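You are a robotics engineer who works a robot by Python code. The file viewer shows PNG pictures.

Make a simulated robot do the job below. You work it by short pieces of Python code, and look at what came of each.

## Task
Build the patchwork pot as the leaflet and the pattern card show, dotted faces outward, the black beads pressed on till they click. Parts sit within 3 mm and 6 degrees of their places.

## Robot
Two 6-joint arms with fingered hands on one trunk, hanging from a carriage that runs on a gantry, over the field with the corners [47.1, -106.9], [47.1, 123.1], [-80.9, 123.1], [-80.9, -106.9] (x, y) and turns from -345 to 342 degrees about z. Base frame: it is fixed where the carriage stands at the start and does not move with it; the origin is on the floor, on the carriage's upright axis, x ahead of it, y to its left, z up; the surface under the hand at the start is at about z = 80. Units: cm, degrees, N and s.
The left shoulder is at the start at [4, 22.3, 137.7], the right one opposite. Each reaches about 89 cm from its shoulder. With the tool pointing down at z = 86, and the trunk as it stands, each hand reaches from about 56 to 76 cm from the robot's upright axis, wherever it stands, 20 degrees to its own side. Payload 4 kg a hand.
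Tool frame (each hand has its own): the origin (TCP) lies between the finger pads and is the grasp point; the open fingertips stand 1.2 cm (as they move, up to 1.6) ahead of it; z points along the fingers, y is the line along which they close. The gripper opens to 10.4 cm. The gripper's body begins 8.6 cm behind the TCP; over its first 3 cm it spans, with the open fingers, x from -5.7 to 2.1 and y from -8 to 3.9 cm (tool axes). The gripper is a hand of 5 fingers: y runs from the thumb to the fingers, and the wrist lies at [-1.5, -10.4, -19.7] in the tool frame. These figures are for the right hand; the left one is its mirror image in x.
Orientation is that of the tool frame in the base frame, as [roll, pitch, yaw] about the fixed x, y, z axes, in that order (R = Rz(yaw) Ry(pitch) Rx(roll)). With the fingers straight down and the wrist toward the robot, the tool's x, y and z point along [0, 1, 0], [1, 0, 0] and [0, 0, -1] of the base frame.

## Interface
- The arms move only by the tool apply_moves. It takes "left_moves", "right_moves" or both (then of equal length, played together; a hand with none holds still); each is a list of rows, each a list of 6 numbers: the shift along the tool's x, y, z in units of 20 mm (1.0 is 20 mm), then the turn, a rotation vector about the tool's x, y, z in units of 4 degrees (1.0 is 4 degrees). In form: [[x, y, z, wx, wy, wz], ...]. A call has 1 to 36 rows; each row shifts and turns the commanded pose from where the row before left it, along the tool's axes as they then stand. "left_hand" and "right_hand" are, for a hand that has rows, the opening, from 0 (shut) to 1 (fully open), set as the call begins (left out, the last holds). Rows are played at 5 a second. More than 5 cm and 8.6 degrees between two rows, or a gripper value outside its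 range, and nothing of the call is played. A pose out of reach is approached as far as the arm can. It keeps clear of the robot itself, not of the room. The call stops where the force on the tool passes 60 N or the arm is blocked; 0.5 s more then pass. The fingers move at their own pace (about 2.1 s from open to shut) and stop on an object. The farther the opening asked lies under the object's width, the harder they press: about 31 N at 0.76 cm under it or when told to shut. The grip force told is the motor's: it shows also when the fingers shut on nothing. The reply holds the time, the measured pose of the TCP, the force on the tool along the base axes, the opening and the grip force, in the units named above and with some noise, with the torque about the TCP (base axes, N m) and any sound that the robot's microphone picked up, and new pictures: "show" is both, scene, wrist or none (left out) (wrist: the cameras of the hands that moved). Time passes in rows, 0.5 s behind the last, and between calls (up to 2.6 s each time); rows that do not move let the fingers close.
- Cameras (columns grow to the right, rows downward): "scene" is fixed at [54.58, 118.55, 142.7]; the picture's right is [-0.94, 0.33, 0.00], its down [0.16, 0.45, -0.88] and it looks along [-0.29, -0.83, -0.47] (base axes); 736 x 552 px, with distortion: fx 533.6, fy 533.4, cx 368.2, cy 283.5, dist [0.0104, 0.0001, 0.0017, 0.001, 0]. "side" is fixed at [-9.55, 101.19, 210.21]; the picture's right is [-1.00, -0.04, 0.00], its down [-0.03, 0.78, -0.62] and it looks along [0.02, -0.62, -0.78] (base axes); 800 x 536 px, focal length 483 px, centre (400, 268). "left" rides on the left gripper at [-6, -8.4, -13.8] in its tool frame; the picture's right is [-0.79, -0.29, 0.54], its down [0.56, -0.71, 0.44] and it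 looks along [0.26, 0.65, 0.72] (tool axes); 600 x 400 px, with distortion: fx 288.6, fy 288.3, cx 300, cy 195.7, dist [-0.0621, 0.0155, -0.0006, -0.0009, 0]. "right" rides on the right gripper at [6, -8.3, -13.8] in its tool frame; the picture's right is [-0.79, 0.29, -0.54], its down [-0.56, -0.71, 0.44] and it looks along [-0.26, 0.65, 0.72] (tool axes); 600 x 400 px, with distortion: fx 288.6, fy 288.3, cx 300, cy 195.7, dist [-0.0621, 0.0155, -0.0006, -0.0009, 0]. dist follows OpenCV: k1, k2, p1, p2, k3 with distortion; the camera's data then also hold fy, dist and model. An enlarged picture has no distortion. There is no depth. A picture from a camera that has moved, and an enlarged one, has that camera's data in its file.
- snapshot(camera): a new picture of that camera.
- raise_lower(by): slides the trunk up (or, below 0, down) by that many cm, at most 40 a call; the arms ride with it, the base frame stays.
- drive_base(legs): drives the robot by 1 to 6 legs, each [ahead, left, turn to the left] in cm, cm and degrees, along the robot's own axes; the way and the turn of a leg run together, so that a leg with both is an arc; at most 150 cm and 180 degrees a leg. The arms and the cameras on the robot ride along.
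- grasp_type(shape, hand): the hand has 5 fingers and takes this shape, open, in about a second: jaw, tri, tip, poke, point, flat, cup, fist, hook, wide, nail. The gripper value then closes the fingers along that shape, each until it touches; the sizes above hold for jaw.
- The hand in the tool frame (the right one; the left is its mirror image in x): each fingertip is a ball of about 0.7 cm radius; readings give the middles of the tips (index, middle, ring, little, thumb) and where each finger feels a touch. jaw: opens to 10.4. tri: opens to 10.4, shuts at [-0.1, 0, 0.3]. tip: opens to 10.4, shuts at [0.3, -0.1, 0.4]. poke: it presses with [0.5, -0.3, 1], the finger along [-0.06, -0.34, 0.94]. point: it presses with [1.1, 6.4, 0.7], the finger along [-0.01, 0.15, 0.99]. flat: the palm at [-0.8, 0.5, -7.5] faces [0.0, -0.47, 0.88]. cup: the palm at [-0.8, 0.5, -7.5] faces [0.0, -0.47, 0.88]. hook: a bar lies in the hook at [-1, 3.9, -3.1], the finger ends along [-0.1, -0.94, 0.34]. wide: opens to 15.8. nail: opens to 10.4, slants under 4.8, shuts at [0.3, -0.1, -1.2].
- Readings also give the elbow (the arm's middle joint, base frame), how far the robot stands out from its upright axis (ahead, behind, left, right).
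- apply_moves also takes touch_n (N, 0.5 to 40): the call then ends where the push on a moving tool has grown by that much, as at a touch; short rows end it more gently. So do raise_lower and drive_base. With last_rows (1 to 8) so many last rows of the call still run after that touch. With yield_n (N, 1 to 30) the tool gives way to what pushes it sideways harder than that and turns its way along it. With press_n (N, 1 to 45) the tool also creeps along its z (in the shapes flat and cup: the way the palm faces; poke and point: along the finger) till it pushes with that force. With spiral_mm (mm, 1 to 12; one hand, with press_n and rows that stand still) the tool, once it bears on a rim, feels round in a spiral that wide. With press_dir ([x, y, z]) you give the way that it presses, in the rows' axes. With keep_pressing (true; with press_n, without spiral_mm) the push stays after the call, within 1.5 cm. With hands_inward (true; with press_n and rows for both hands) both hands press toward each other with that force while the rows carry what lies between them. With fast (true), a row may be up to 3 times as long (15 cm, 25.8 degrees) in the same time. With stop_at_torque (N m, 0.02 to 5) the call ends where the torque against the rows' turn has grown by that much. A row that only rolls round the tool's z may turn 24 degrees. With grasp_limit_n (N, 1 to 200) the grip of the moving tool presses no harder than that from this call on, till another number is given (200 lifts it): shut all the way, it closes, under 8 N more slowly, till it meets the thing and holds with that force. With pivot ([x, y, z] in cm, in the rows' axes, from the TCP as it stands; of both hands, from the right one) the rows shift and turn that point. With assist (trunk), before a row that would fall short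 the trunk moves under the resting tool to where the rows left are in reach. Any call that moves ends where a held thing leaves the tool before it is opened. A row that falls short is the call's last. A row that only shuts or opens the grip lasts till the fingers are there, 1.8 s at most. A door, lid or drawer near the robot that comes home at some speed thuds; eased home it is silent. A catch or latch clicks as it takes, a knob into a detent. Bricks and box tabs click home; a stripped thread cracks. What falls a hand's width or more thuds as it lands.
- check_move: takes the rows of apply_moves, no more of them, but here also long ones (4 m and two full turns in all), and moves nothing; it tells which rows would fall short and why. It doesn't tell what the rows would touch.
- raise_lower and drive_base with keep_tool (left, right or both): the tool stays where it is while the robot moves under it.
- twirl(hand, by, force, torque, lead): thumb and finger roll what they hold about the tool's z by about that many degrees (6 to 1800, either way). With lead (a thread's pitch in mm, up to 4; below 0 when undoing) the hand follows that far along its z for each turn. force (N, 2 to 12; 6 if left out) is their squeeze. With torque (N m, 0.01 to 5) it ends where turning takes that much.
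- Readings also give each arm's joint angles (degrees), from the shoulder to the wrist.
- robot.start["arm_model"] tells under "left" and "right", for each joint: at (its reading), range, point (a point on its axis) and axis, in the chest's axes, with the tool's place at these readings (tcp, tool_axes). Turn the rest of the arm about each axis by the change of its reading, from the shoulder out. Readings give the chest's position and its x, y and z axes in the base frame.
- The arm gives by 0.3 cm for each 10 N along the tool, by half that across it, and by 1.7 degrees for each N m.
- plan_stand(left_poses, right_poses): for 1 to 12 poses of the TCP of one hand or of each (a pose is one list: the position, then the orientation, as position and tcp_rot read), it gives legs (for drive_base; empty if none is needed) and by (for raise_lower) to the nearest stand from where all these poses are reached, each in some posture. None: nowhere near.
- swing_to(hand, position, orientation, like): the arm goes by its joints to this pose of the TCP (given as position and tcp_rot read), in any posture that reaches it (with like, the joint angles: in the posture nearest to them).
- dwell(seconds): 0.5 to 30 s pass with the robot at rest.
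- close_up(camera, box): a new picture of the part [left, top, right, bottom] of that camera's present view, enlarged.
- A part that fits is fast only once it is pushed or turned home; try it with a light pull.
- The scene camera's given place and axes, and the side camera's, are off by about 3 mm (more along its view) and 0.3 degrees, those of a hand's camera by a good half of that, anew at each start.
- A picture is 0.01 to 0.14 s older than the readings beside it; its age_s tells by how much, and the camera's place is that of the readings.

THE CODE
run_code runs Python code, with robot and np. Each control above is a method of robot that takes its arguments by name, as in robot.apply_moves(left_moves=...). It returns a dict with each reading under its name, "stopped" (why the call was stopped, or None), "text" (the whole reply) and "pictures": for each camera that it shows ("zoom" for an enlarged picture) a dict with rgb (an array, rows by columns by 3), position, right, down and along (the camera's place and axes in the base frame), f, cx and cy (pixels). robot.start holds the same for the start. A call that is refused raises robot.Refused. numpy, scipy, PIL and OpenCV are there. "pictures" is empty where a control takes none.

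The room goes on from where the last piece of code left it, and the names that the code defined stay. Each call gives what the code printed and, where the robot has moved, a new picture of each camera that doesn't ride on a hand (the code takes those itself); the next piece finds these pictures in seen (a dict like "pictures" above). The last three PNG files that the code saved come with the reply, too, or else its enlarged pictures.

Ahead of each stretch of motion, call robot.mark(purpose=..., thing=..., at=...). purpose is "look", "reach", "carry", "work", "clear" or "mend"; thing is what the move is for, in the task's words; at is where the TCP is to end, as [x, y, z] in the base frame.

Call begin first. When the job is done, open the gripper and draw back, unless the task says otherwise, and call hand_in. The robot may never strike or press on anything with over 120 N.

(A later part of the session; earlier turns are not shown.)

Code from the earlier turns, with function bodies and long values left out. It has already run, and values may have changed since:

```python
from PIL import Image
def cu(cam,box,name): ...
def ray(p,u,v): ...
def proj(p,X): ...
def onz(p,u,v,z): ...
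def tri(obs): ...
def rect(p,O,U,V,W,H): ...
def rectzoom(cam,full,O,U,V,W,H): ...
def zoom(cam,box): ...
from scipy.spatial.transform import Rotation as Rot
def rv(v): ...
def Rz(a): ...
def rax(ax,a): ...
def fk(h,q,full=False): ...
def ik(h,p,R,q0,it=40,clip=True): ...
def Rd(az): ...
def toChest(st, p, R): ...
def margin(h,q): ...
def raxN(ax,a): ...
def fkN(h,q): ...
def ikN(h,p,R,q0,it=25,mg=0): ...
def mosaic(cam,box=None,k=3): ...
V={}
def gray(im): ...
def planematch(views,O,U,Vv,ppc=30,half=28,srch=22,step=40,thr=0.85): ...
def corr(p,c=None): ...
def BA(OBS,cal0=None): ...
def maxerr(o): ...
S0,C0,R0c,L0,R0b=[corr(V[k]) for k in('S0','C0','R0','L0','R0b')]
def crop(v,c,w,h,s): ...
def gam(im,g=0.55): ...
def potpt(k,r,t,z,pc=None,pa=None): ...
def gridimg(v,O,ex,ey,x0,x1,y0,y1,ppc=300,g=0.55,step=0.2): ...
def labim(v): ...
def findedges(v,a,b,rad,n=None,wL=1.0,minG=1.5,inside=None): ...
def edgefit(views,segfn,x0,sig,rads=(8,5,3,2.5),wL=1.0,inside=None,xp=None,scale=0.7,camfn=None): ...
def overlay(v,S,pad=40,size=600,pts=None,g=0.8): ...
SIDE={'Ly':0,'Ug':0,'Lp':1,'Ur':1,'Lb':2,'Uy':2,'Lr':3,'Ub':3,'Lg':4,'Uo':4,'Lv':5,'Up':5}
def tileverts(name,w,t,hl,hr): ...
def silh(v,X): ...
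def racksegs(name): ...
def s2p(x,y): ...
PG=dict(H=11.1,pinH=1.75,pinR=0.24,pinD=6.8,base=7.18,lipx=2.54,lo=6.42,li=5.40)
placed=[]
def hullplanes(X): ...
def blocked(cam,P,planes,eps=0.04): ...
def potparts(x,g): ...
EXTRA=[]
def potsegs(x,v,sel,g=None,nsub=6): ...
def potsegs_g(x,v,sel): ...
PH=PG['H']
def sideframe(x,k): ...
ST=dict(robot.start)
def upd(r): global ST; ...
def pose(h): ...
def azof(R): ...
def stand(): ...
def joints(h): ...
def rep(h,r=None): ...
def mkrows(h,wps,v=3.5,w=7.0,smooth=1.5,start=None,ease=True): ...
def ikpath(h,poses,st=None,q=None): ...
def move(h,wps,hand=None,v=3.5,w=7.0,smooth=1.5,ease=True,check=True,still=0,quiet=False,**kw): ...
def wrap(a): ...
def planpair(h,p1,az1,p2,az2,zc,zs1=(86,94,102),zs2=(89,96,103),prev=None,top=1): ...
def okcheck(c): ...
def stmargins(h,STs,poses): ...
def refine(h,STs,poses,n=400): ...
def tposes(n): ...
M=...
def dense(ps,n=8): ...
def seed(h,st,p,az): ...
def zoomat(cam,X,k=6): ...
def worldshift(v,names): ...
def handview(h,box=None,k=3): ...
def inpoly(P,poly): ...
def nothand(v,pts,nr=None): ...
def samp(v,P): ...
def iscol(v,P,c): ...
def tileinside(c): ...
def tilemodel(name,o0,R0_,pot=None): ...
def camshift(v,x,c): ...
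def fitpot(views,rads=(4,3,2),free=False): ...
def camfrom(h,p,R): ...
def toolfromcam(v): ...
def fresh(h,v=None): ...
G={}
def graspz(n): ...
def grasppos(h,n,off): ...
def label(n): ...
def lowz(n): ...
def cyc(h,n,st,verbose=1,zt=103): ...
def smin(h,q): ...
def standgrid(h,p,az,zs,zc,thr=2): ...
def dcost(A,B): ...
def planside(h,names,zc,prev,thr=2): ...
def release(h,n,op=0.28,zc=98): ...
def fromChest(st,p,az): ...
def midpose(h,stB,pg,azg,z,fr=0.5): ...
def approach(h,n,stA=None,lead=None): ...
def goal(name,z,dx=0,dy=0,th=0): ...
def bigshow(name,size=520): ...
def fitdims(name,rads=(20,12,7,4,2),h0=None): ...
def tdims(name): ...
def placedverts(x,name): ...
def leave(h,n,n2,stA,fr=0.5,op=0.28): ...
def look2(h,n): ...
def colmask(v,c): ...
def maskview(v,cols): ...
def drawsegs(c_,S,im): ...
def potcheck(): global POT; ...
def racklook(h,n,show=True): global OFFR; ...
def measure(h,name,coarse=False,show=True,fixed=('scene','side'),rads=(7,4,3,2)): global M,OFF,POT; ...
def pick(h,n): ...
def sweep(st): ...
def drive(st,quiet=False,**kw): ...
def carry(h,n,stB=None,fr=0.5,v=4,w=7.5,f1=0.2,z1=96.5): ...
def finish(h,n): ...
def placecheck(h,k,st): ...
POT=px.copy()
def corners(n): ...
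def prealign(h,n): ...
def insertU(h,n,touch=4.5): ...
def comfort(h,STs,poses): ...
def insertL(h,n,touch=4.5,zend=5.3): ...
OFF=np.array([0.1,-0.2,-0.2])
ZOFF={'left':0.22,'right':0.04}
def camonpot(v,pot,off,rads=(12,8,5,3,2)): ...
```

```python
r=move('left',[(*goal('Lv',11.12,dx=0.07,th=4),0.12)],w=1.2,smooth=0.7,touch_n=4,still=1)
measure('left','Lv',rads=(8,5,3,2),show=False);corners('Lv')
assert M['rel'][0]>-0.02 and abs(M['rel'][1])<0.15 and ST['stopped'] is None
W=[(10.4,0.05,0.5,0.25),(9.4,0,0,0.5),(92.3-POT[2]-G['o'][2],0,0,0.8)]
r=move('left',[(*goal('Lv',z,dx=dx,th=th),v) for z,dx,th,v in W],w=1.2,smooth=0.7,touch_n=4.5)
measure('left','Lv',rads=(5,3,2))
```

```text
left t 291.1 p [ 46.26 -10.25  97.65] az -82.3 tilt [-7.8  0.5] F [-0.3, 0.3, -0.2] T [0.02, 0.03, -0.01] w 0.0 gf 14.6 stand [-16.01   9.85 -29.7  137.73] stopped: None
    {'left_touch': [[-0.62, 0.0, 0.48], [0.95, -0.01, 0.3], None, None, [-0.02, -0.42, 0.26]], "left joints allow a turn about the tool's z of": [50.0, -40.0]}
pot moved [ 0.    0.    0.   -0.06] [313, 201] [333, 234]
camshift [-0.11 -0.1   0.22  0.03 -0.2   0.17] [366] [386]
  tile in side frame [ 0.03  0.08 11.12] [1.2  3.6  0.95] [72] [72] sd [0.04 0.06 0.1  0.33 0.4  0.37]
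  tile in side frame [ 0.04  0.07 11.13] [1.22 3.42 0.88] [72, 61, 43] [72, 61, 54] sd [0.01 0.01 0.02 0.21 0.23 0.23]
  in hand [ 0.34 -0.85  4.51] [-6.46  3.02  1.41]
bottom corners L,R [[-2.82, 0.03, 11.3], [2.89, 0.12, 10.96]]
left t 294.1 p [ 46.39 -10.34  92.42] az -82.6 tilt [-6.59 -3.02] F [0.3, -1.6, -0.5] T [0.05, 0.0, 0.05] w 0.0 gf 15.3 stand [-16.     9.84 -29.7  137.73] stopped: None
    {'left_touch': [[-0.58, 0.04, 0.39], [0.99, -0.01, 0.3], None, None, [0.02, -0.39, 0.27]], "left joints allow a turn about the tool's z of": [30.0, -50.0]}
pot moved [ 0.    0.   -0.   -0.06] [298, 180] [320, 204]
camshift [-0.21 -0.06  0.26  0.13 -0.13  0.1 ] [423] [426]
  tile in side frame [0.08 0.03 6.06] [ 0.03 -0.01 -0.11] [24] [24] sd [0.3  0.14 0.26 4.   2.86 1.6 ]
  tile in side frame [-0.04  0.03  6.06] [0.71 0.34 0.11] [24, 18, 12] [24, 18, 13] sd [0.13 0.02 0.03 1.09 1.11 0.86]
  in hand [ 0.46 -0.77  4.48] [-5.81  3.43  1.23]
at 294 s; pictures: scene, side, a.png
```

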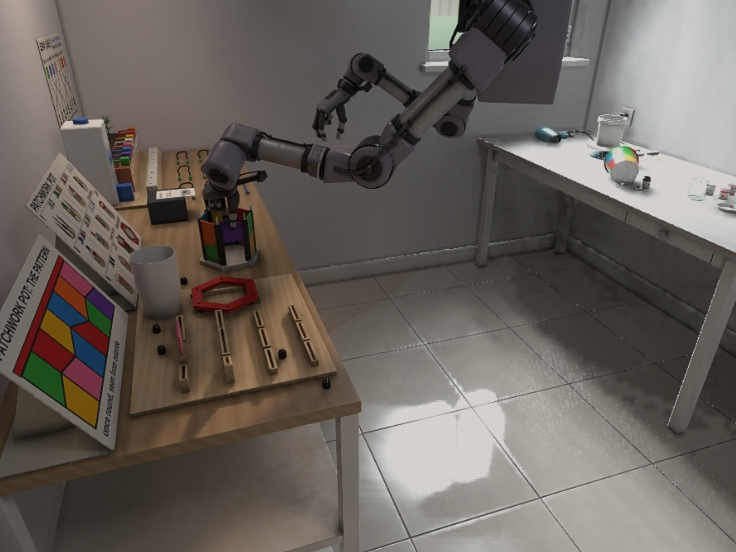

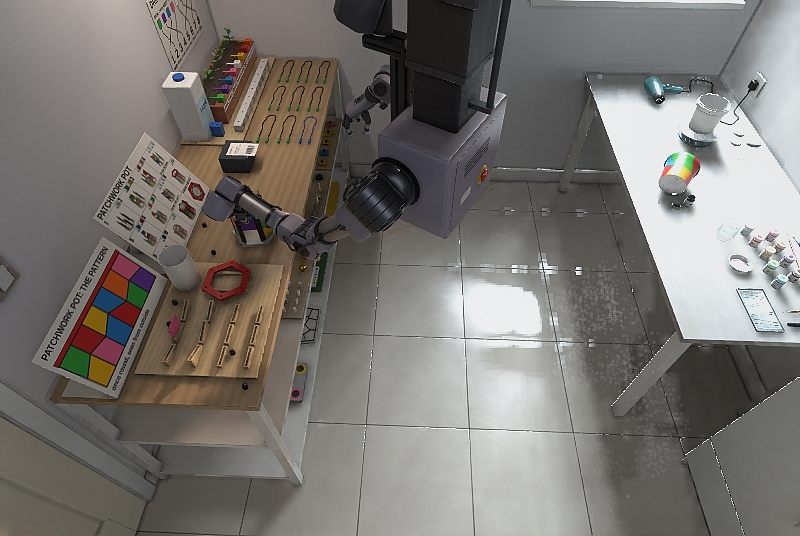

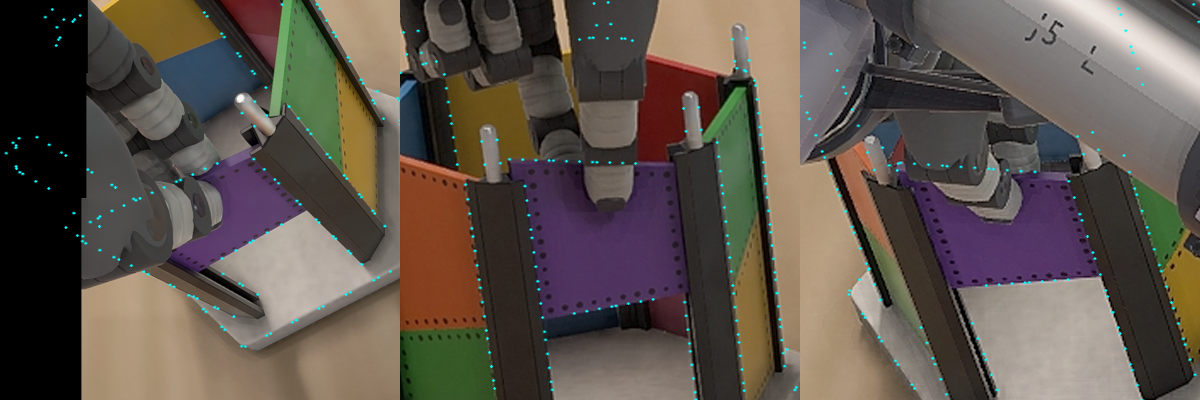

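```python
OFFR=np.array([-0.09,-0.09,0])
release('left','Lv')
approach('left','Up')
look2('left','Up')
```

```text
left t 297.0 p [ 46.35 -10.23  98.21] az -82.6 tilt [ 0.3 -0. ] F [0.3, 0.5, 0.0] T [0.0, -0.04, 0.01] w 2.99 gf 0.0 stand [-16.02   9.85 -29.7  137.73] stopped: None
    {"left joints allow a turn about the tool's z of": [40.0, -40.0]}
left t 300.8 p [61.09 27.88 90.63] az 0.1 tilt [-0.1 -0. ] F [-0.3, -0.2, -0.1] T [0.02, -0.01, -0.02] w 2.99 gf 0.0 stand [-16.01   9.85 -29.7  137.73] stopped: None
    {"left joints allow a turn about the tool's z of": [60.0, -70.0]}
pot [ 47.4  -15.76  81.88   8.46] moved [-0.    0.01 -0.    0.  ] [187, 274] [233, 303]
rack offset [-0.06  0.09 -0.   -0.    0.    0.01] [18] [18] sd [0.04 0.05 0.07] [31, 31, 31, 31, 31]
at 301 s; pictures: scene, side, a.png
```

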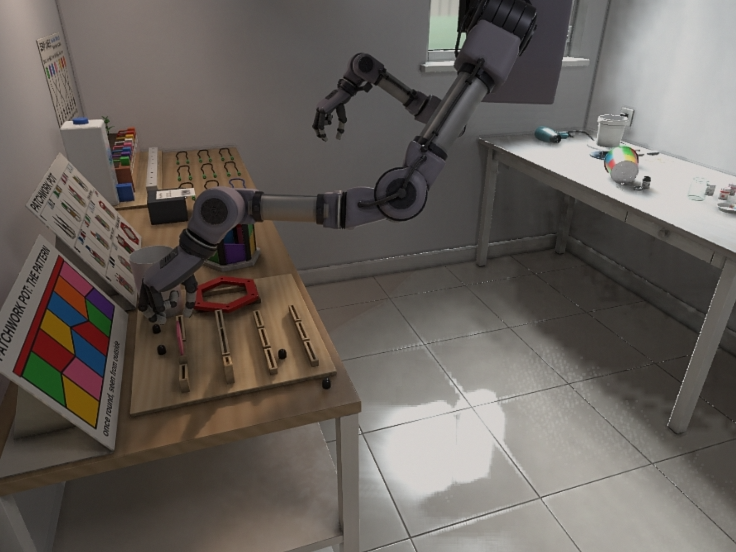

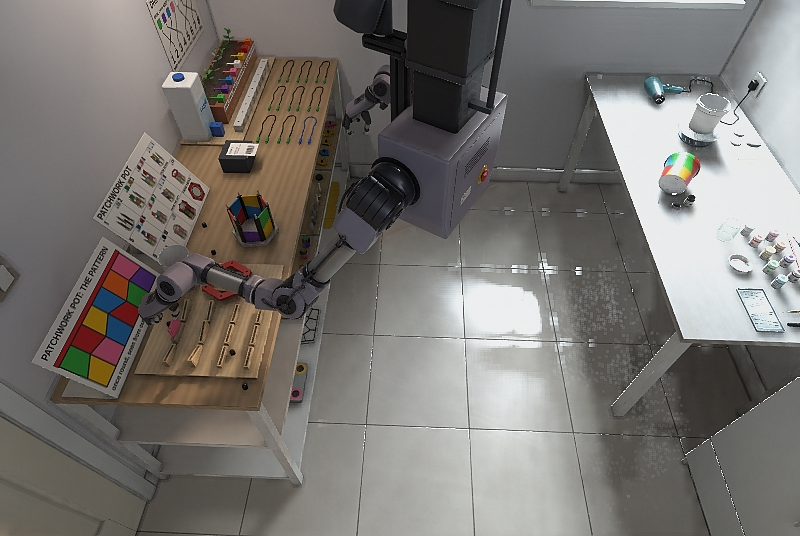

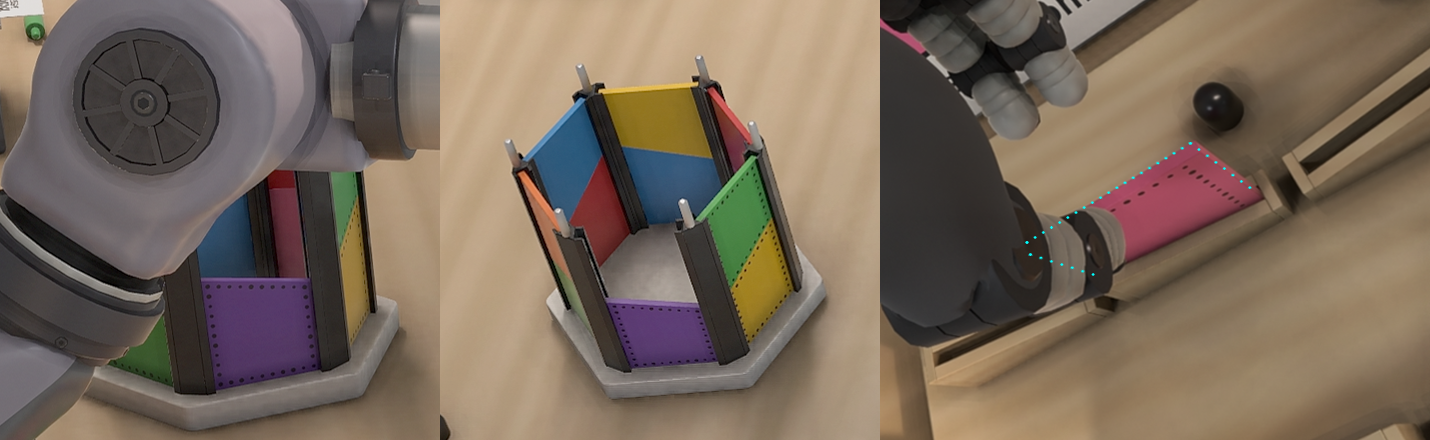

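```python
OFFR=np.array([-0.06,-0.07,0]);OFF=np.array([0.15,0.05,-0.22])
pick('left','Up')
carry('left','Up')
measure('left','Up',coarse=True);corners('Up')
```

```text
left t 304.0 p [61.4  27.91 87.52] az -0.4 tilt [-0.2 -0.1] F [0.3, -0.3, 0.8] T [-0.03, 0.01, 0.04] w 0.01 gf 15.4 stand [-16.     9.84 -29.7  137.73] stopped: None
    {'left_mean force': [0.03, 0.03, 0.18], 'left_touch': [[-0.58, 0.1, 0.41], [1.07, 0.07, 0.3], None, None, [0.01, -0.27, 0.28]], 'right_mean force': [0.02, -0.15, -0.09], "left joints allow a turn about the tool's z of": [50.0, -60.0]}
left t 308.2 p [ 46.67 -10.43 101.13] az -81.2 tilt [ 0.1 -0.1] F [0.5, 0.3, -0.4] T [0.0, 0.0, 0.0] w 0.0 gf 15.2 stand [-16.01   9.85 -29.7  137.73] stopped: None
    {'left_touch': [[-0.58, 0.1, 0.4], [0.98, 0.12, 0.28], None, None, [-0.06, -0.3, 0.26]], "left joints allow a turn about the tool's z of": [50.0, -40.0]}
pot moved [ 0.   -0.    0.   -0.03] [284, 222] [326, 264]
camshift [-0.12 -0.    0.5  -0.92 -0.65  0.18] [258] [296]
  tile in side frame [-0.09  0.05 20.09] [-3.35  3.03  0.25] [102] [102] sd [0.02 0.05 0.08 0.21 0.15 0.19]
  tile in side frame [-0.17  0.22 19.84] [-3.98  2.81  0.32] [97, 83, 75] [99, 84, 75] sd [0.01 0.02 0.02 0.14 0.15 0.19]
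  in hand [ 0.14 -0.2  -0.22] [-3.81  2.97  0.15]
bottom corners L,R [[-3.27, -0.15, 14.87], [2.38, -0.21, 13.4]]
at 308 s; pictures: scene, side, a.png
```

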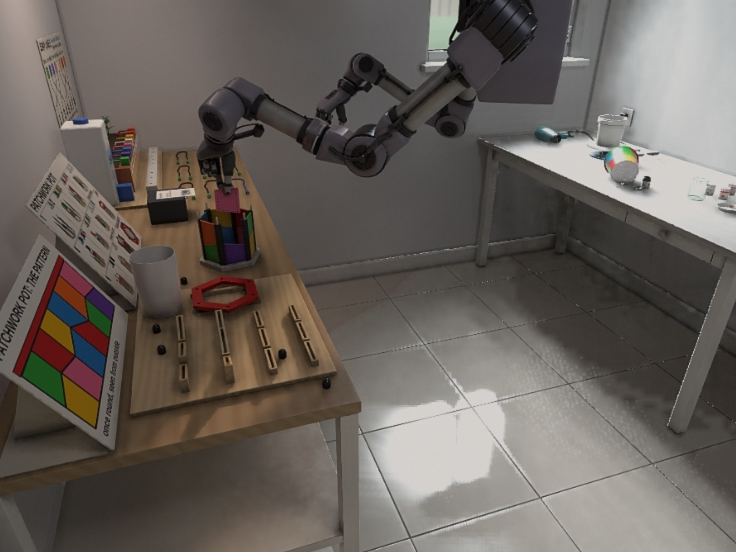

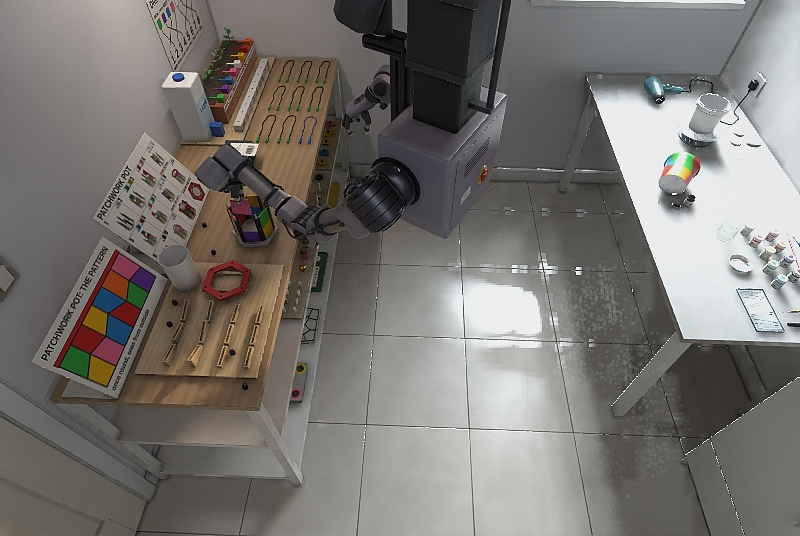

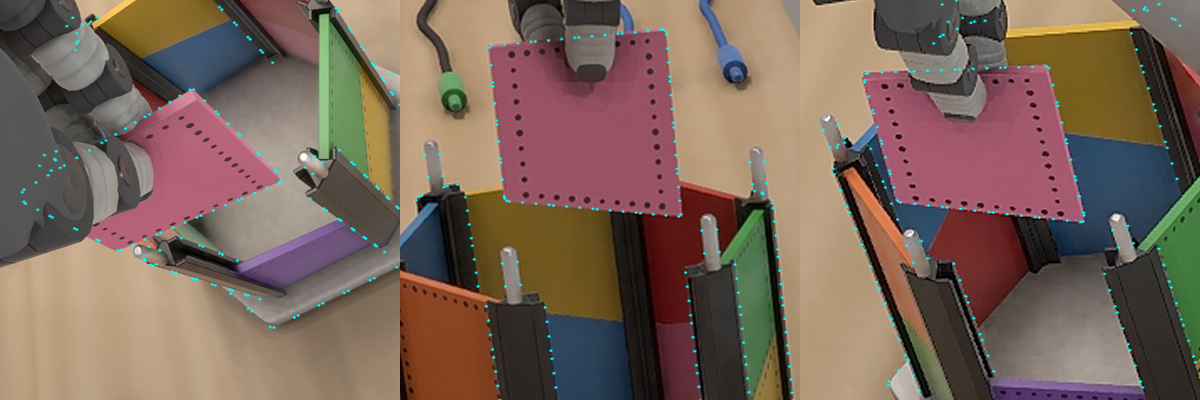

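```python
RPR={'left':np.array([0.05,-0.18,0.12]),'right':np.zeros(3)}
def camonpot(v,pot,off,rads=(12,8,5,3,2)):
    labim(v);c=pot[:3]+[0,0,PH];x0=np.r_[-np.array(off),RPR[v['cam']]];x0[2]=ZOFF[v['cam']]
    x,inf=edgefit([v],lambda x,vv,sel:potsegs(pot,vv,sel),x0,[.3,.3,.003,.01,.01,.01],rads=rads[:-1],inside=nothand,camfn=lambda x,vv:camshift(vv,x,c))
    x,inf=edgefit([v],lambda x,vv,sel:potsegs(pot,vv,sel),x,[.3,.3,.1,.15,.15,.2],rads=(4,3,2),inside=nothand,camfn=lambda x,vv:camshift(vv,x,c),xp=x0)
    return camshift(v,x,c),x,inf
def fixedonly(name):
    f,posef,vt=tilemodel(name,M['o'],M['R'],POT);os_,Rs=sideframe(POT,SIDE[name])
    x,inf=edgefit(M['fv'],f,np.zeros(6),[.3,.3,.3,4,3,5],rads=(5,3,2),wL=.5,inside=tileinside(name[1]));o,Rt=posef(x)
    print('  fixed only',Rs.T@(o-os_),np.degrees(Rot.from_matrix(Rs.T@Rt).as_rotvec()),inf['inl'],inf['sd'])
OFF=np.array([0.15,0.05,-0.22]);G['o'][2]=-0.5
measure('left','Up',coarse=True);fixedonly('Up');corners('Up');print(ST['left_fingertips'])
```

```text
pot moved [ 0.   -0.    0.   -0.03] [284, 221] [325, 264]
camshift [-0.06 -0.23  0.3   0.14 -0.39  0.19] [193] [256]
  tile in side frame [-0.14  0.47 19.98] [-4.48  2.95  0.25] [102] [102] sd [0.02 0.05 0.08 0.21 0.15 0.2 ]
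  tile in side frame [-0.2   0.6  19.74] [-4.98  2.81  0.4 ] [97, 41, 16] [101, 63, 27] sd [0.01 0.02 0.02 0.14 0.15 0.2 ]
  in hand [ 0.15 -0.05 -0.32] [-4.81  2.97  0.22]
  fixed only [-0.19  0.25 19.85] [-4.81  2.5   0.33] [84, 74] [0.02 0.04 0.02 0.43 0.27 0.63]
bottom corners L,R [[-3.31, 0.15, 14.78], [2.35, 0.07, 13.31]]
[[-0.6, 0.44, 0.32], [0.97, 0.54, 0.31], [2.65, -0.49, -6.58], [4.32, -0.73, -6.99], [-0.02, -0.79, 0.21]]
at 308 s; pictures: a.png
```

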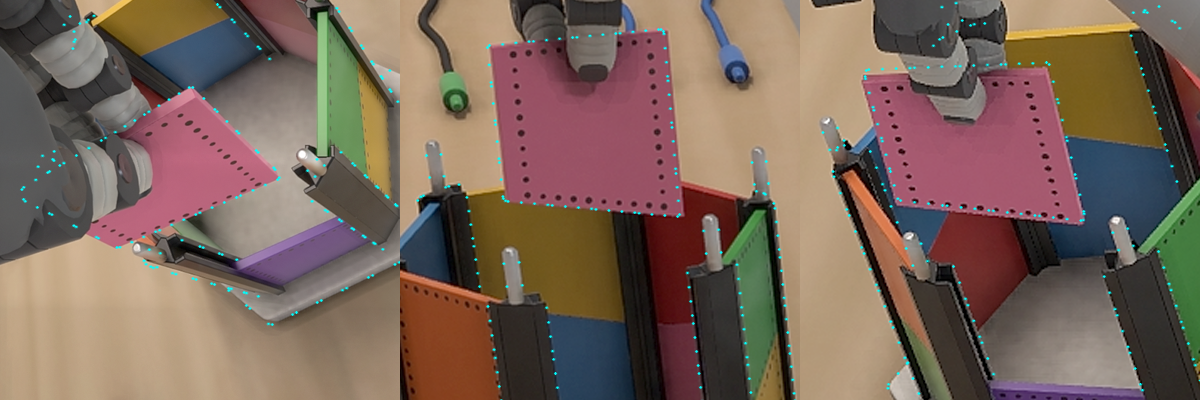

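```python
hv=mosaic('left',[250,130,450,400],3);print(toolfromcam(hv)[0]);hv=corr(hv);labim(hv);c=POT[:3]+[0,0,PH]
outs=[]
for x0 in ([-.15,-.05,.22,.05,-.18,.12],[-.12,0,.5,-.92,-.65,.18],[-.15,-.05,0.,0,0,0],[-.15,-.05,-0.2,0,0,0]):
    x,inf=edgefit([hv],lambda x,vv,sel:potsegs(POT,vv,sel),x0,[.5,.5,.5,1,1,1],rads=(10,6,3,2),inside=nothand,camfn=lambda x,vv:camshift(vv,x,c));print(x,inf['inl'],inf['n'],inf['sd'],np.std(inf['r'][0]));outs.append((inf['inl'][0],x))
x=max(outs,key=lambda a:a[0])[1];v=camshift(hv,x,c)
c_=crop(v,np.array(v['rgb'].shape[1::-1])/2,v['rgb'].shape[1],v['rgb'].shape[0],1.2)
Image.fromarray(drawsegs(c_,potsegs(POT,v,None)[0],gam(c_['rgb'],.7).copy())).save('a.png')
```

```text
[ 46.75 -10.36 101.  ]
[-0.13  0.02  0.67 -0.92 -0.59  0.24] [259] [284] [0.01 0.02 0.04 0.1  0.07 0.05] 0.6057129421878003
[-0.14  0.03  0.67 -0.93 -0.59  0.24] [257] [285] [0.01 0.02 0.04 0.1  0.07 0.05] 0.629205180907562
[-0.13  0.02  0.67 -0.92 -0.59  0.24] [260] [285] [0.01 0.02 0.04 0.1  0.07 0.05] 0.6217713965583757
[-0.13  0.02  0.66 -0.92 -0.58  0.23] [265] [290] [0.01 0.02 0.04 0.1  0.07 0.05] 0.6303023046287134
at 308 s; pictures: a.png
```

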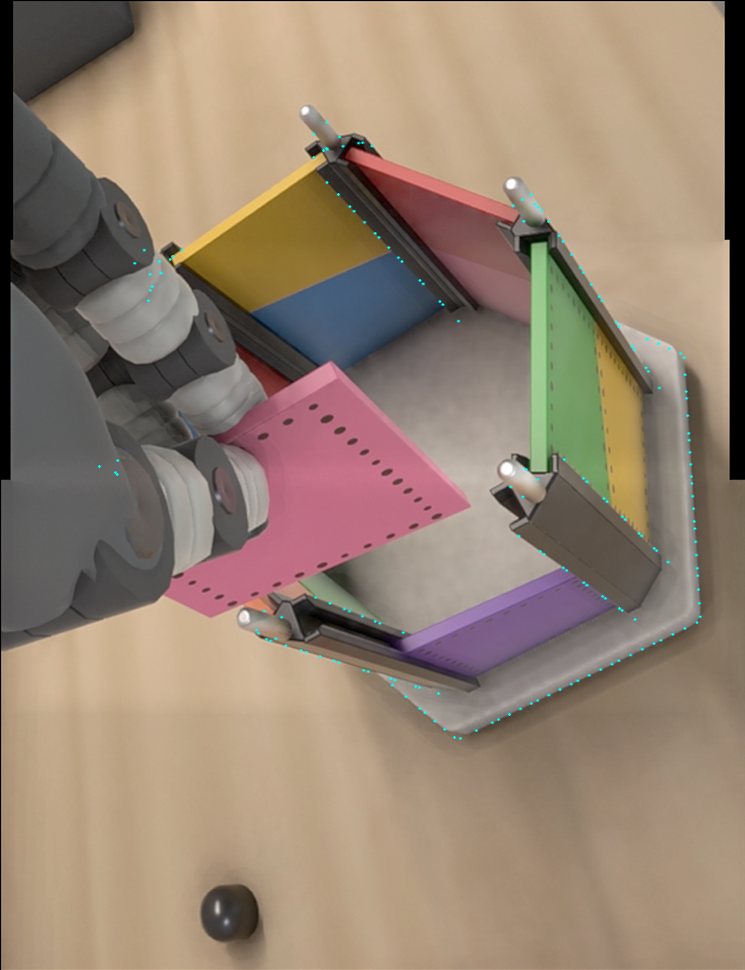

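```python
def potsegs2(x,v,sel,nsub=6):
    g=PG;posts,base,pins,R=potparts(x,g);cam=np.array(v['position'])
    A=np.vstack(posts+[base]);ne=len(A);pv=[]
    for a,b in pins:
        u=np.cross(b-a,cam-b);u*=g['pinR']/np.linalg.norm(u);w=np.cross(cam-b,u);w*=g['pinR']/np.linalg.norm(w)
        if w@(b-a)<0:w=-w
        a2=a+(b-a)*0.35
        pv+=[a2+u,b+u,a2-u,b-u,b+w*.97+u*.4,b+w*.97-u*.4]
    ups=[n for n in placed if n[0]=='U'];nt=ne+36
    A=np.vstack([A,pv]+[placedverts(x,n) for n in ups])
    if sel is None:
        E=[]
        for k in range(6):
            for i,j in silh(v,posts[k]):
                if abs(i-j)==6: E.append((12*k+i,12*k+j,nsub))
            E+=[(12*k+6,12*k+11,1),(12*k,12*k+5,1),(12*k,12*k+1,1),(12*k+4,12*k+5,1)]
            E+=[(ne+6*k,ne+6*k+1,1),(ne+6*k+2,ne+6*k+3,1)]
        for m,n in enumerate(ups):
            E+=[(nt+8*m+i,nt+8*m+j,5) for i,j in silh(v,A[nt+8*m:nt+8*m+8]) if {i%4,j%4}=={2,3}]
        sel=np.array([(i,j,(m+.08)/n,(m+.92)/n) for i,j,n in E for m in range(n)])
        i,j=sel[:,0].astype(int),sel[:,1].astype(int)
        pl=[hullplanes(p_) for p_ in posts]+[hullplanes(placedverts(x,n)) for n in placed]+list(EXTRA)
        ok=np.ones(len(sel),bool)
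        for t in(sel[:,2],sel[:,3],(sel[:,2]+sel[:,3])/2):
            P=A[i]+(A[j]-A[i])*t[:,None];ok&=~blocked(cam,P,pl,0.02)&((P-cam)@v['along']>2)
        sel=sel[ok]
    i,j=sel[:,0].astype(int),sel[:,1].astype(int)
    return np.stack([A[i]+(A[j]-A[i])*sel[:,2:3],A[i]+(A[j]-A[i])*sel[:,3:4]],1),sel
outs=[]
for x0 in ([-.15,-.05,.22,.05,-.18,.12],[-.12,0,.5,-.92,-.65,.18],[-.15,-.05,0.,0,0,0],[-.15,-.05,-0.2,0,0,0]):
    x,inf=edgefit([hv],lambda x,vv,sel:potsegs2(POT,vv,sel),x0,[.5,.5,.5,1,1,1],rads=(10,6,3,2),inside=nothand,camfn=lambda x,vv:camshift(vv,x,c));print(x,inf['inl'],inf['n'],inf['sd'],np.std(inf['r'][0]));outs.append((inf['inl'][0],x))
x=max(outs,key=lambda a:a[0])[1];v=camshift(hv,x,c)
c_=crop(v,np.array([400,370]),440,560,1.3)
Image.fromarray(drawsegs(c_,potsegs2(POT,v,None)[0],gam(c_['rgb'],.7).copy())).save('a.png')
```

```text
[-0.12 -0.01  0.2   0.13 -0.1   0.24] [271] [277] [0.01 0.01 0.02 0.08 0.06 0.05] 0.49347613087101994
[-0.12 -0.01  0.2   0.12 -0.1   0.24] [270] [276] [0.01 0.01 0.02 0.08 0.06 0.05] 0.4751084860022151
[-0.12 -0.01  0.2   0.14 -0.09  0.24] [269] [277] [0.01 0.01 0.02 0.08 0.06 0.05] 0.5137969583400217
[-0.12 -0.01  0.2   0.13 -0.09  0.24] [269] [277] [0.01 0.01 0.02 0.08 0.06 0.05] 0.5117800428119945
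at 308 s; pictures: a.png
```

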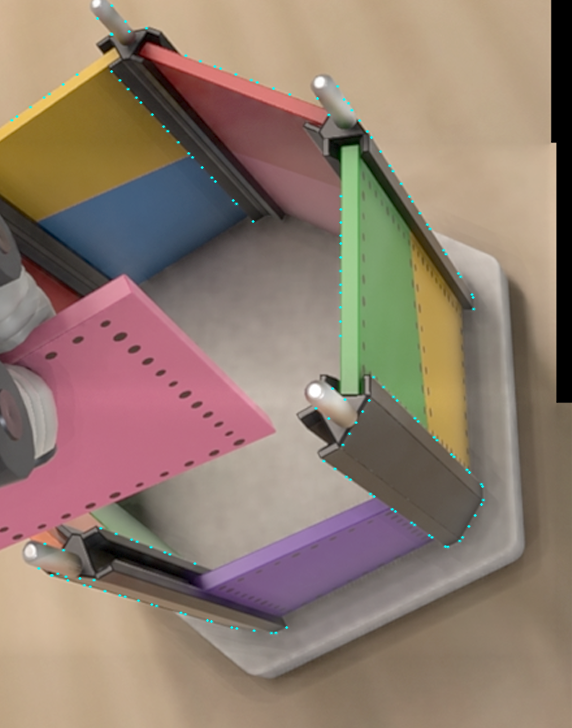

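```python
def camonpot(v,pot,off,rads=(12,8,5,3,2)):
    labim(v);c=pot[:3]+[0,0,PH];x0=np.r_[-np.array(off),RPR[v['cam']]];x0[2]=ZOFF[v['cam']]
    x,inf=edgefit([v],lambda x,vv,sel:potsegs2(pot,vv,sel),x0,[.3,.3,.15,.25,.25,.3],rads=(10,6,3,2),inside=nothand,camfn=lambda x,vv:camshift(vv,x,c))
    return camshift(v,x,c),x,inf
OFF=np.array([0.12,0.01,-0.2]);G['o']=np.array([0.15,-0.25,-0.5])
measure('left','Up',show=False);fixedonly('Up')
assert abs(M['rel'][1]-0.25)<0.12
prealign('left','Up');assert ST['stopped'] is None
measure('left','Up',rads=(10,6,4,2));fixedonly('Up');corners('Up')
```

```text
pot moved [ 0.   -0.    0.   -0.04] [285, 221] [325, 264]
camshift [-0.12 -0.01  0.2   0.13 -0.1   0.24] [266] [273]
  tile in side frame [-0.15  0.24 19.89] [-4.51  2.65  0.28] [102] [102] sd [0.02 0.06 0.08 0.21 0.15 0.2 ]
  tile in side frame [-0.17  0.28 19.82] [-4.65  2.62  0.37] [101, 84, 65] [101, 84, 75] sd [0.01 0.02 0.01 0.13 0.14 0.17]
  in hand [ 0.14 -0.15 -0.5 ] [-4.48  2.78  0.19]
  fixed only [-0.19  0.24 19.85] [-4.74  2.51  0.35] [84, 74] [0.02 0.04 0.02 0.43 0.27 0.63]
left t 310.1 p [ 46.56 -10.27  99.24] az -81.5 tilt [-4.79 -2.71] F [-0.1, 0.7, 0.1] T [0.0, 0.04, 0.01] w 0.0 gf 15.0 stand [-16.01   9.85 -29.7  137.73] stopped: None
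    {'left_touch': [[-0.59, 0.0, 0.36], [1.01, -0.03, 0.3], None, None, [-0.02, -0.48, 0.32]], "left joints allow a turn about the tool's z of": [40.0, -50.0]}
pot moved [ 0.   -0.02  0.   -0.06] [283, 169] [326, 213]
camshift [-0.15 -0.1   0.17  0.14 -0.08  0.12] [314] [322]
  tile in side frame [ 0.   -0.03 17.87] [0.82 0.   0.09] [96] [97] sd [0.04 0.14 0.21 0.49 0.23 0.2 ]
  tile in side frame [-0.01  0.   17.83] [ 0.69 -0.05  0.07] [94, 83, 55] [96, 83, 72] sd [0.01 0.02 0.02 0.14 0.16 0.19]
  in hand [ 0.14 -0.2  -0.52] [-4.07  2.67  0.2 ]
  fixed only [-0.04 -0.04 17.86] [ 0.49 -0.1  -0.08] [84, 71] [0.02 0.04 0.02 0.38 0.3  0.58]
bottom corners L,R [[-2.87, 0.06, 12.7], [2.86, 0.08, 11.51]]
at 310 s; pictures: scene, side, a.png
```

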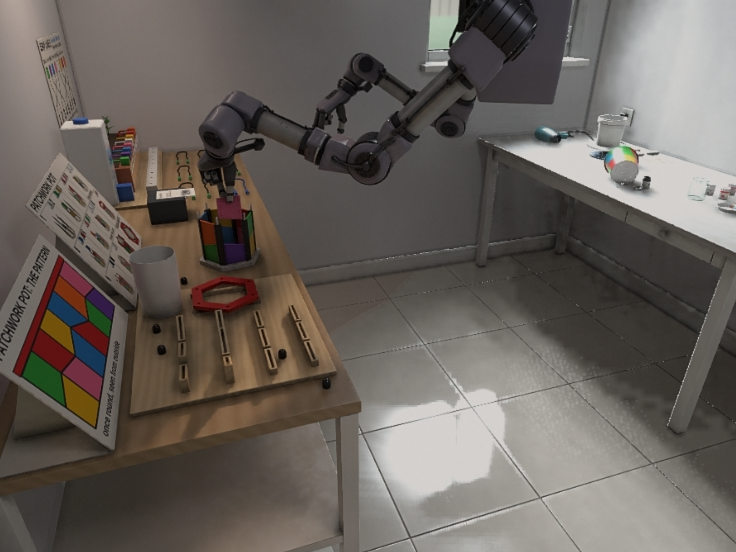

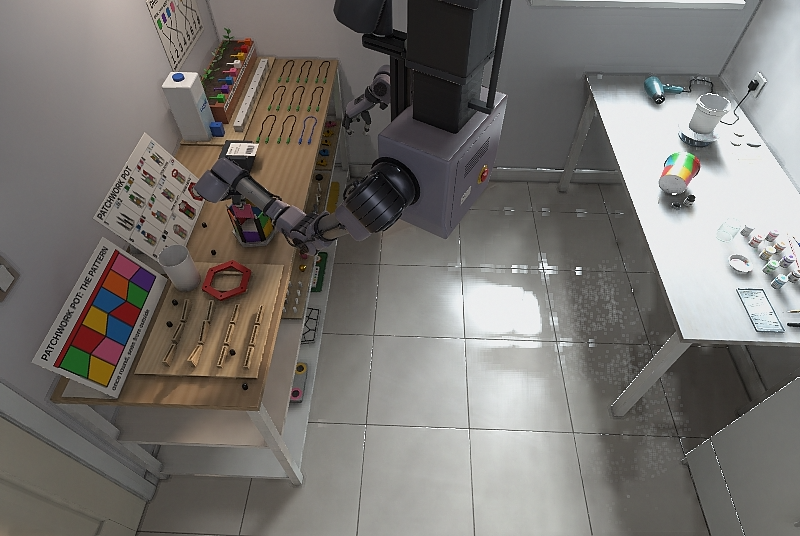

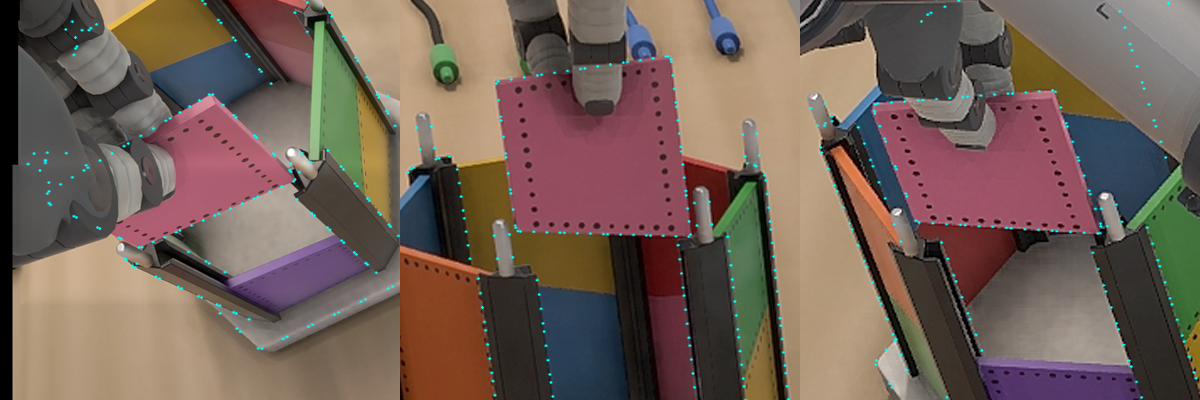

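```python
insertU('left','Up')
measure('left','Up',rads=(5,3,2))
```

```text
left t 314.7 p [ 46.36 -10.21  92.53] az -81.5 tilt [-4.09 -2.71] F [0.5, -2.2, 1.2] T [-0.03, 0.02, 0.0] w 0.0 gf 15.3 stand [-16.     9.82 -29.7  137.73] stopped: None
    {'left_touch': [[-0.59, -0.04, 0.39], [1.02, 0.02, 0.3], None, None, [0.07, -0.42, 0.33]], "left joints allow a turn about the tool's z of": [30.0, -50.0]}
pot moved [-0.  -0.  -0.  -0.1] [263, 163] [302, 190]
camshift [-0.39 -0.03  0.24  0.22 -0.07  0.16] [318] [342]
  tile in side frame [ 0.06 -0.01 11.06] [-0.27 -0.15  0.14] [26] [26] sd [0.3  0.24 0.29 2.56 2.89 1.47]
  tile in side frame [ 0.01 -0.05 11.09] [ 0.09 -0.06  0.12] [26, 13, 12] [26, 13, 13] sd [0.26 0.11 0.05 1.07 1.39 0.86]
  in hand [ 0.18 -0.25 -0.55] [-3.84  2.75  0.27]
at 315 s; pictures: scene, side, a.png
```

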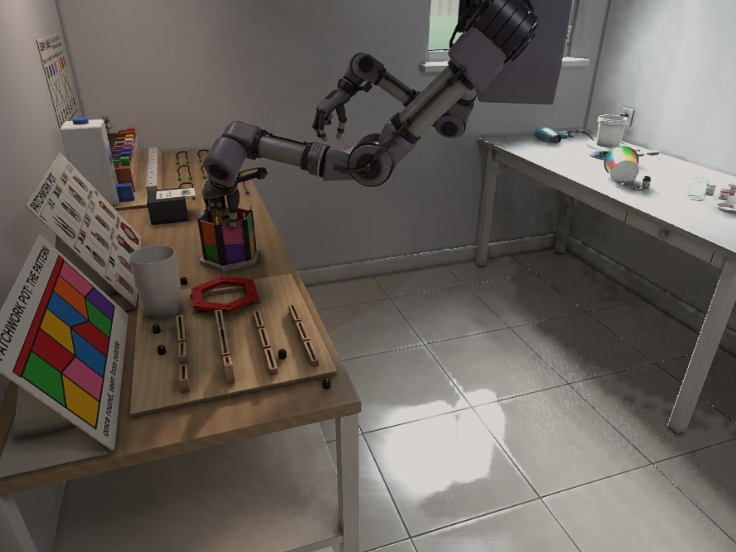

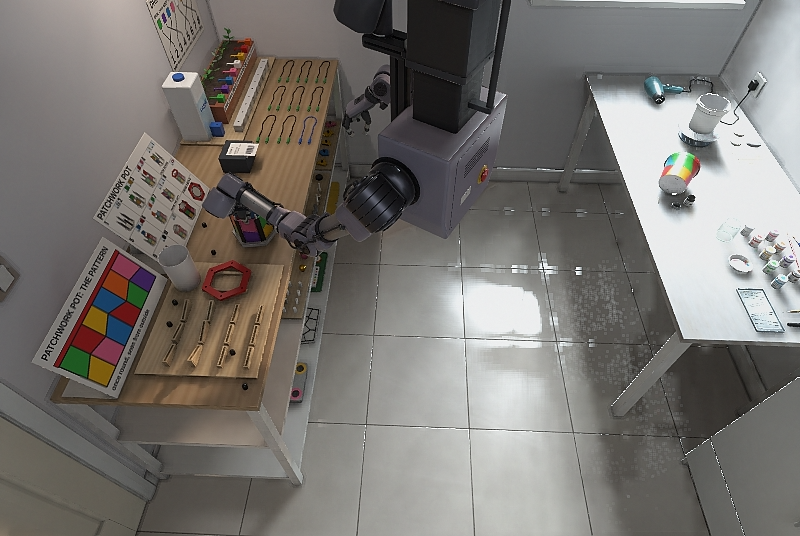

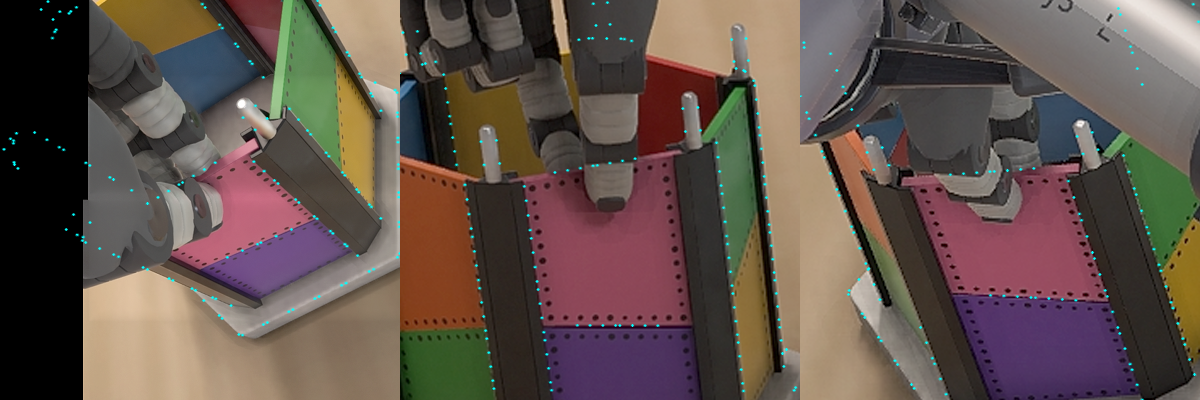

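```python
RG=dict(ao=7.15,ai=4.9,t=1.0,hr=0.33,hd=6.78)
def ringverts(g):
    hexv=lambda a,z:np.array([Rz(60*k)@[a/np.cos(np.pi/6),0,z] for k in range(6)])
    H=np.array([Rz(60*k)@[g['hd'],0,0]+g['hr']*np.array([np.cos(a),np.sin(a),0]) for k in range(6) for a in np.arange(8)*np.pi/4])
    return np.vstack([hexv(g['ao'],0),hexv(g['ao'],-g['t']),hexv(g['ai'],0),hexv(g['ai'],-g['t']),H])
def ringsegs(o,R,g,v,sel,holes=True):
    X=ringverts(g)@R.T+o;cam=np.array(v['position'])
    if sel is None:
        E=[]
        for k in range(6):
            k1=(k+1)%6;n=R@Rz(60*k+30)@[1,0,0]
            E.append((6+k,6+k1) if (cam-X[k])@n>0 else (k,k1))
            E.append((18+k,18+k1) if (cam-X[12+k])@n<0 else (12+k,12+k1))
        sel=[(i,j,(m+.1)/4,(m+.9)/4) for i,j in E for m in range(4)]
        if holes: sel+=[(24+8*k+m,24+8*k+(m+1)%8,0,1) for k in range(6) for m in range(8)]
        sel=np.array(sel);i,j=sel[:,0].astype(int),sel[:,1].astype(int);ok=np.ones(len(sel),bool)
        pl=[hullplanes(X[[k,(k+1)%6,6+k,6+(k+1)%6,12+k,12+(k+1)%6,18+k,18+(k+1)%6]]) for k in range(6)]
        for t in(sel[:,2],sel[:,3]):
            P=X[i]+(X[j]-X[i])*t[:,None];ok&=~blocked(cam,P,pl,0.02)&((P-cam)@v['along']>2)
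        sel=sel[ok]
    i,j=sel[:,0].astype(int),sel[:,1].astype(int)
    return np.stack([X[i]+(X[j]-X[i])*sel[:,2:3],X[i]+(X[j]-X[i])*sel[:,3:4]],1),sel
rk=list(RG)
def fr(x,v,sel): return ringsegs(x[:3],Rz(x[3])@rv(np.radians([x[4],x[5],0])),dict(zip(rk,x[6:])),v,sel)
sv=corr(zoomat('side',[51,8,83],6));cv_=corr(zoomat('scene',[51,8,83],6))
x0=[51,8.15,83.6,30,0,0]+[RG[k] for k in rk]
xx,inf=edgefit([sv,cv_,L0,corr(V['R1'])],fr,x0,[.3,.3,.1,2,.3,.3,.3,.3,.3,.1,.1],rads=(10,6,4,2),wL=.5,camfn=lambda x,v:camshift(v,np.array([.08,-.29,-.1,0,0,0]),np.zeros(3)) if v['cam']=='right' else v)
print(xx,inf['inl'],inf['n'],inf['sd']);RING=xx[:6].copy();RG=dict(zip(rk,xx[6:]))
Image.fromarray(np.hstack([overlay(v,fr(xx,v,None)[0],size=640,pad=25) for v in(sv,cv_)])).save('a.png')
```

```text
[51.    8.18 83.61 29.97 -0.03  0.11  7.06  4.92  0.93  0.34  6.77] [337, 403, 298, 160] [338, 405, 310, 182] [0.   0.01 0.01 0.05 0.05 0.05 0.01 0.01 0.01 0.01 0.01]
at 315 s; pictures: a.png
```

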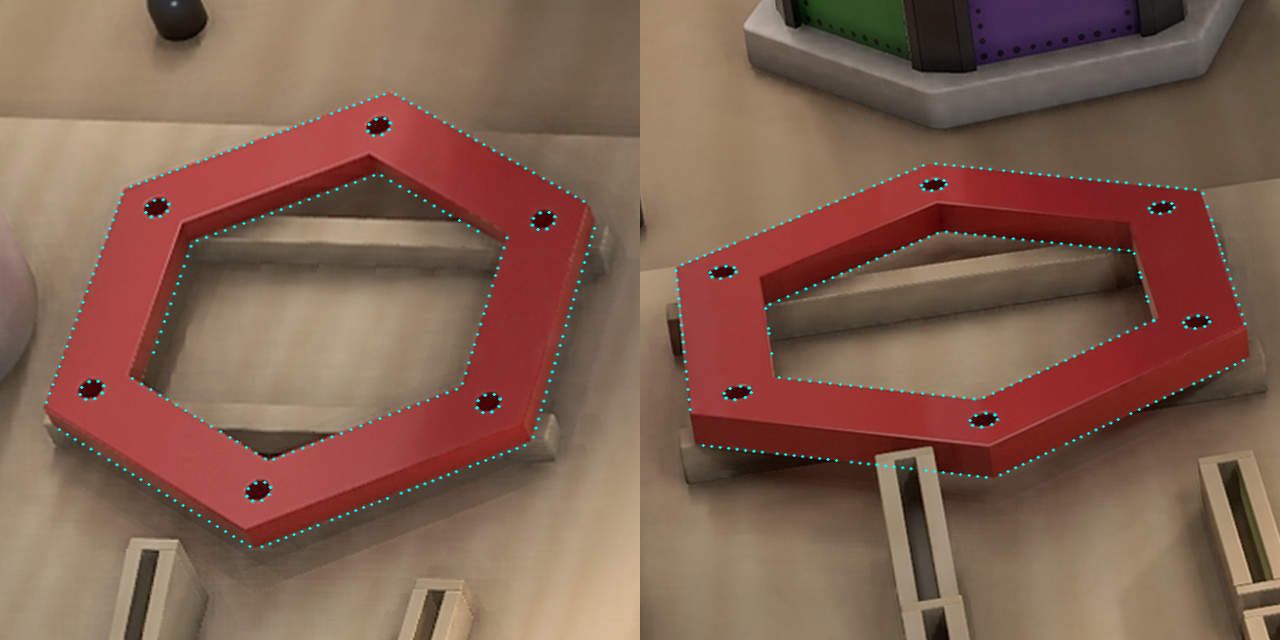

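```python
release('left','Up',op=0.3)
gR=np.array([RING[0]-(RG['ao']+RG['ai'])/2+0.2,RING[1]-0.1,RING[2]-RG['t']/2+0.35])+[-0.1,-0.05,-0.1]
robot.mark(purpose='reach',thing='red ring',at=gR.tolist())
p,R=pose('left')
r=move('left',[(p+[-0.5,8,0],Rd(-55)),(gR+[0,-1,8],Rd(-5)),(gR+[0,0,6],Rd(0),2),(gR+[0,0,3.5],Rd(0),1.5)],v=3.5,w=7.5,hand=0.42,still=1)
ims,fv=potcheck()
hv=mosaic('left',[180,50,560,400],2);fresh('left',hv);v=corr(hv)
x,inf=edgefit([v],lambda x,vv,sel:ringsegs(RING[:3]+x[:3],Rz(RING[3]+x[3]),RG,vv,sel),[-.1,-.05,-.1,0],[.3,.3,.2,.5],rads=(14,8,4,2),wL=.5,inside=nothand);print(x,inf['inl'],inf['n'],inf['sd']);offR=x[:3]
im=overlay(v,ringsegs(RING[:3]+x[:3],Rz(RING[3]+x[3]),RG,v,None)[0],size=440,pad=0)
Image.fromarray(np.hstack(ims+[im])).save('a.png');print(ST['left_fingertips'])
```

```text
left t 317.8 p [ 46.5  -10.29  98.08] az -81.5 tilt [0.1 0.1] F [0.2, 0.0, 0.4] T [0.01, 0.0, -0.02] w 3.27 gf 0.0 stand [-16.01   9.84 -29.7  137.73] stopped: None
    {"left joints allow a turn about the tool's z of": [40.0, -40.0]}
left t 321.4 p [45.24  8.02 86.69] az -0.2 tilt [-0.  -0.2] F [-0.6, -0.6, -0.1] T [0.0, -0.01, -0.01] w 4.26 gf 0.0 stand [-16.     9.84 -29.7  137.73] stopped: None
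    {"left joints allow a turn about the tool's z of": [150.0, -110.0]}
pot [ 47.41 -15.77  81.88   8.45] moved [ 0.  0. -0. -0.] [239, 173] [273, 185]
[ 0.09 -0.16 -0.19  0.08] [244] [245] [0.01 0.01 0.02 0.09]
[[-0.82, 2.79, 0.42], [0.97, 2.77, 0.3], [2.58, -0.71, -5.45], [4.23, -0.94, -6.26], [-0.1, -3.05, 0.33]]
at 321 s; pictures: scene, side, a.png
```

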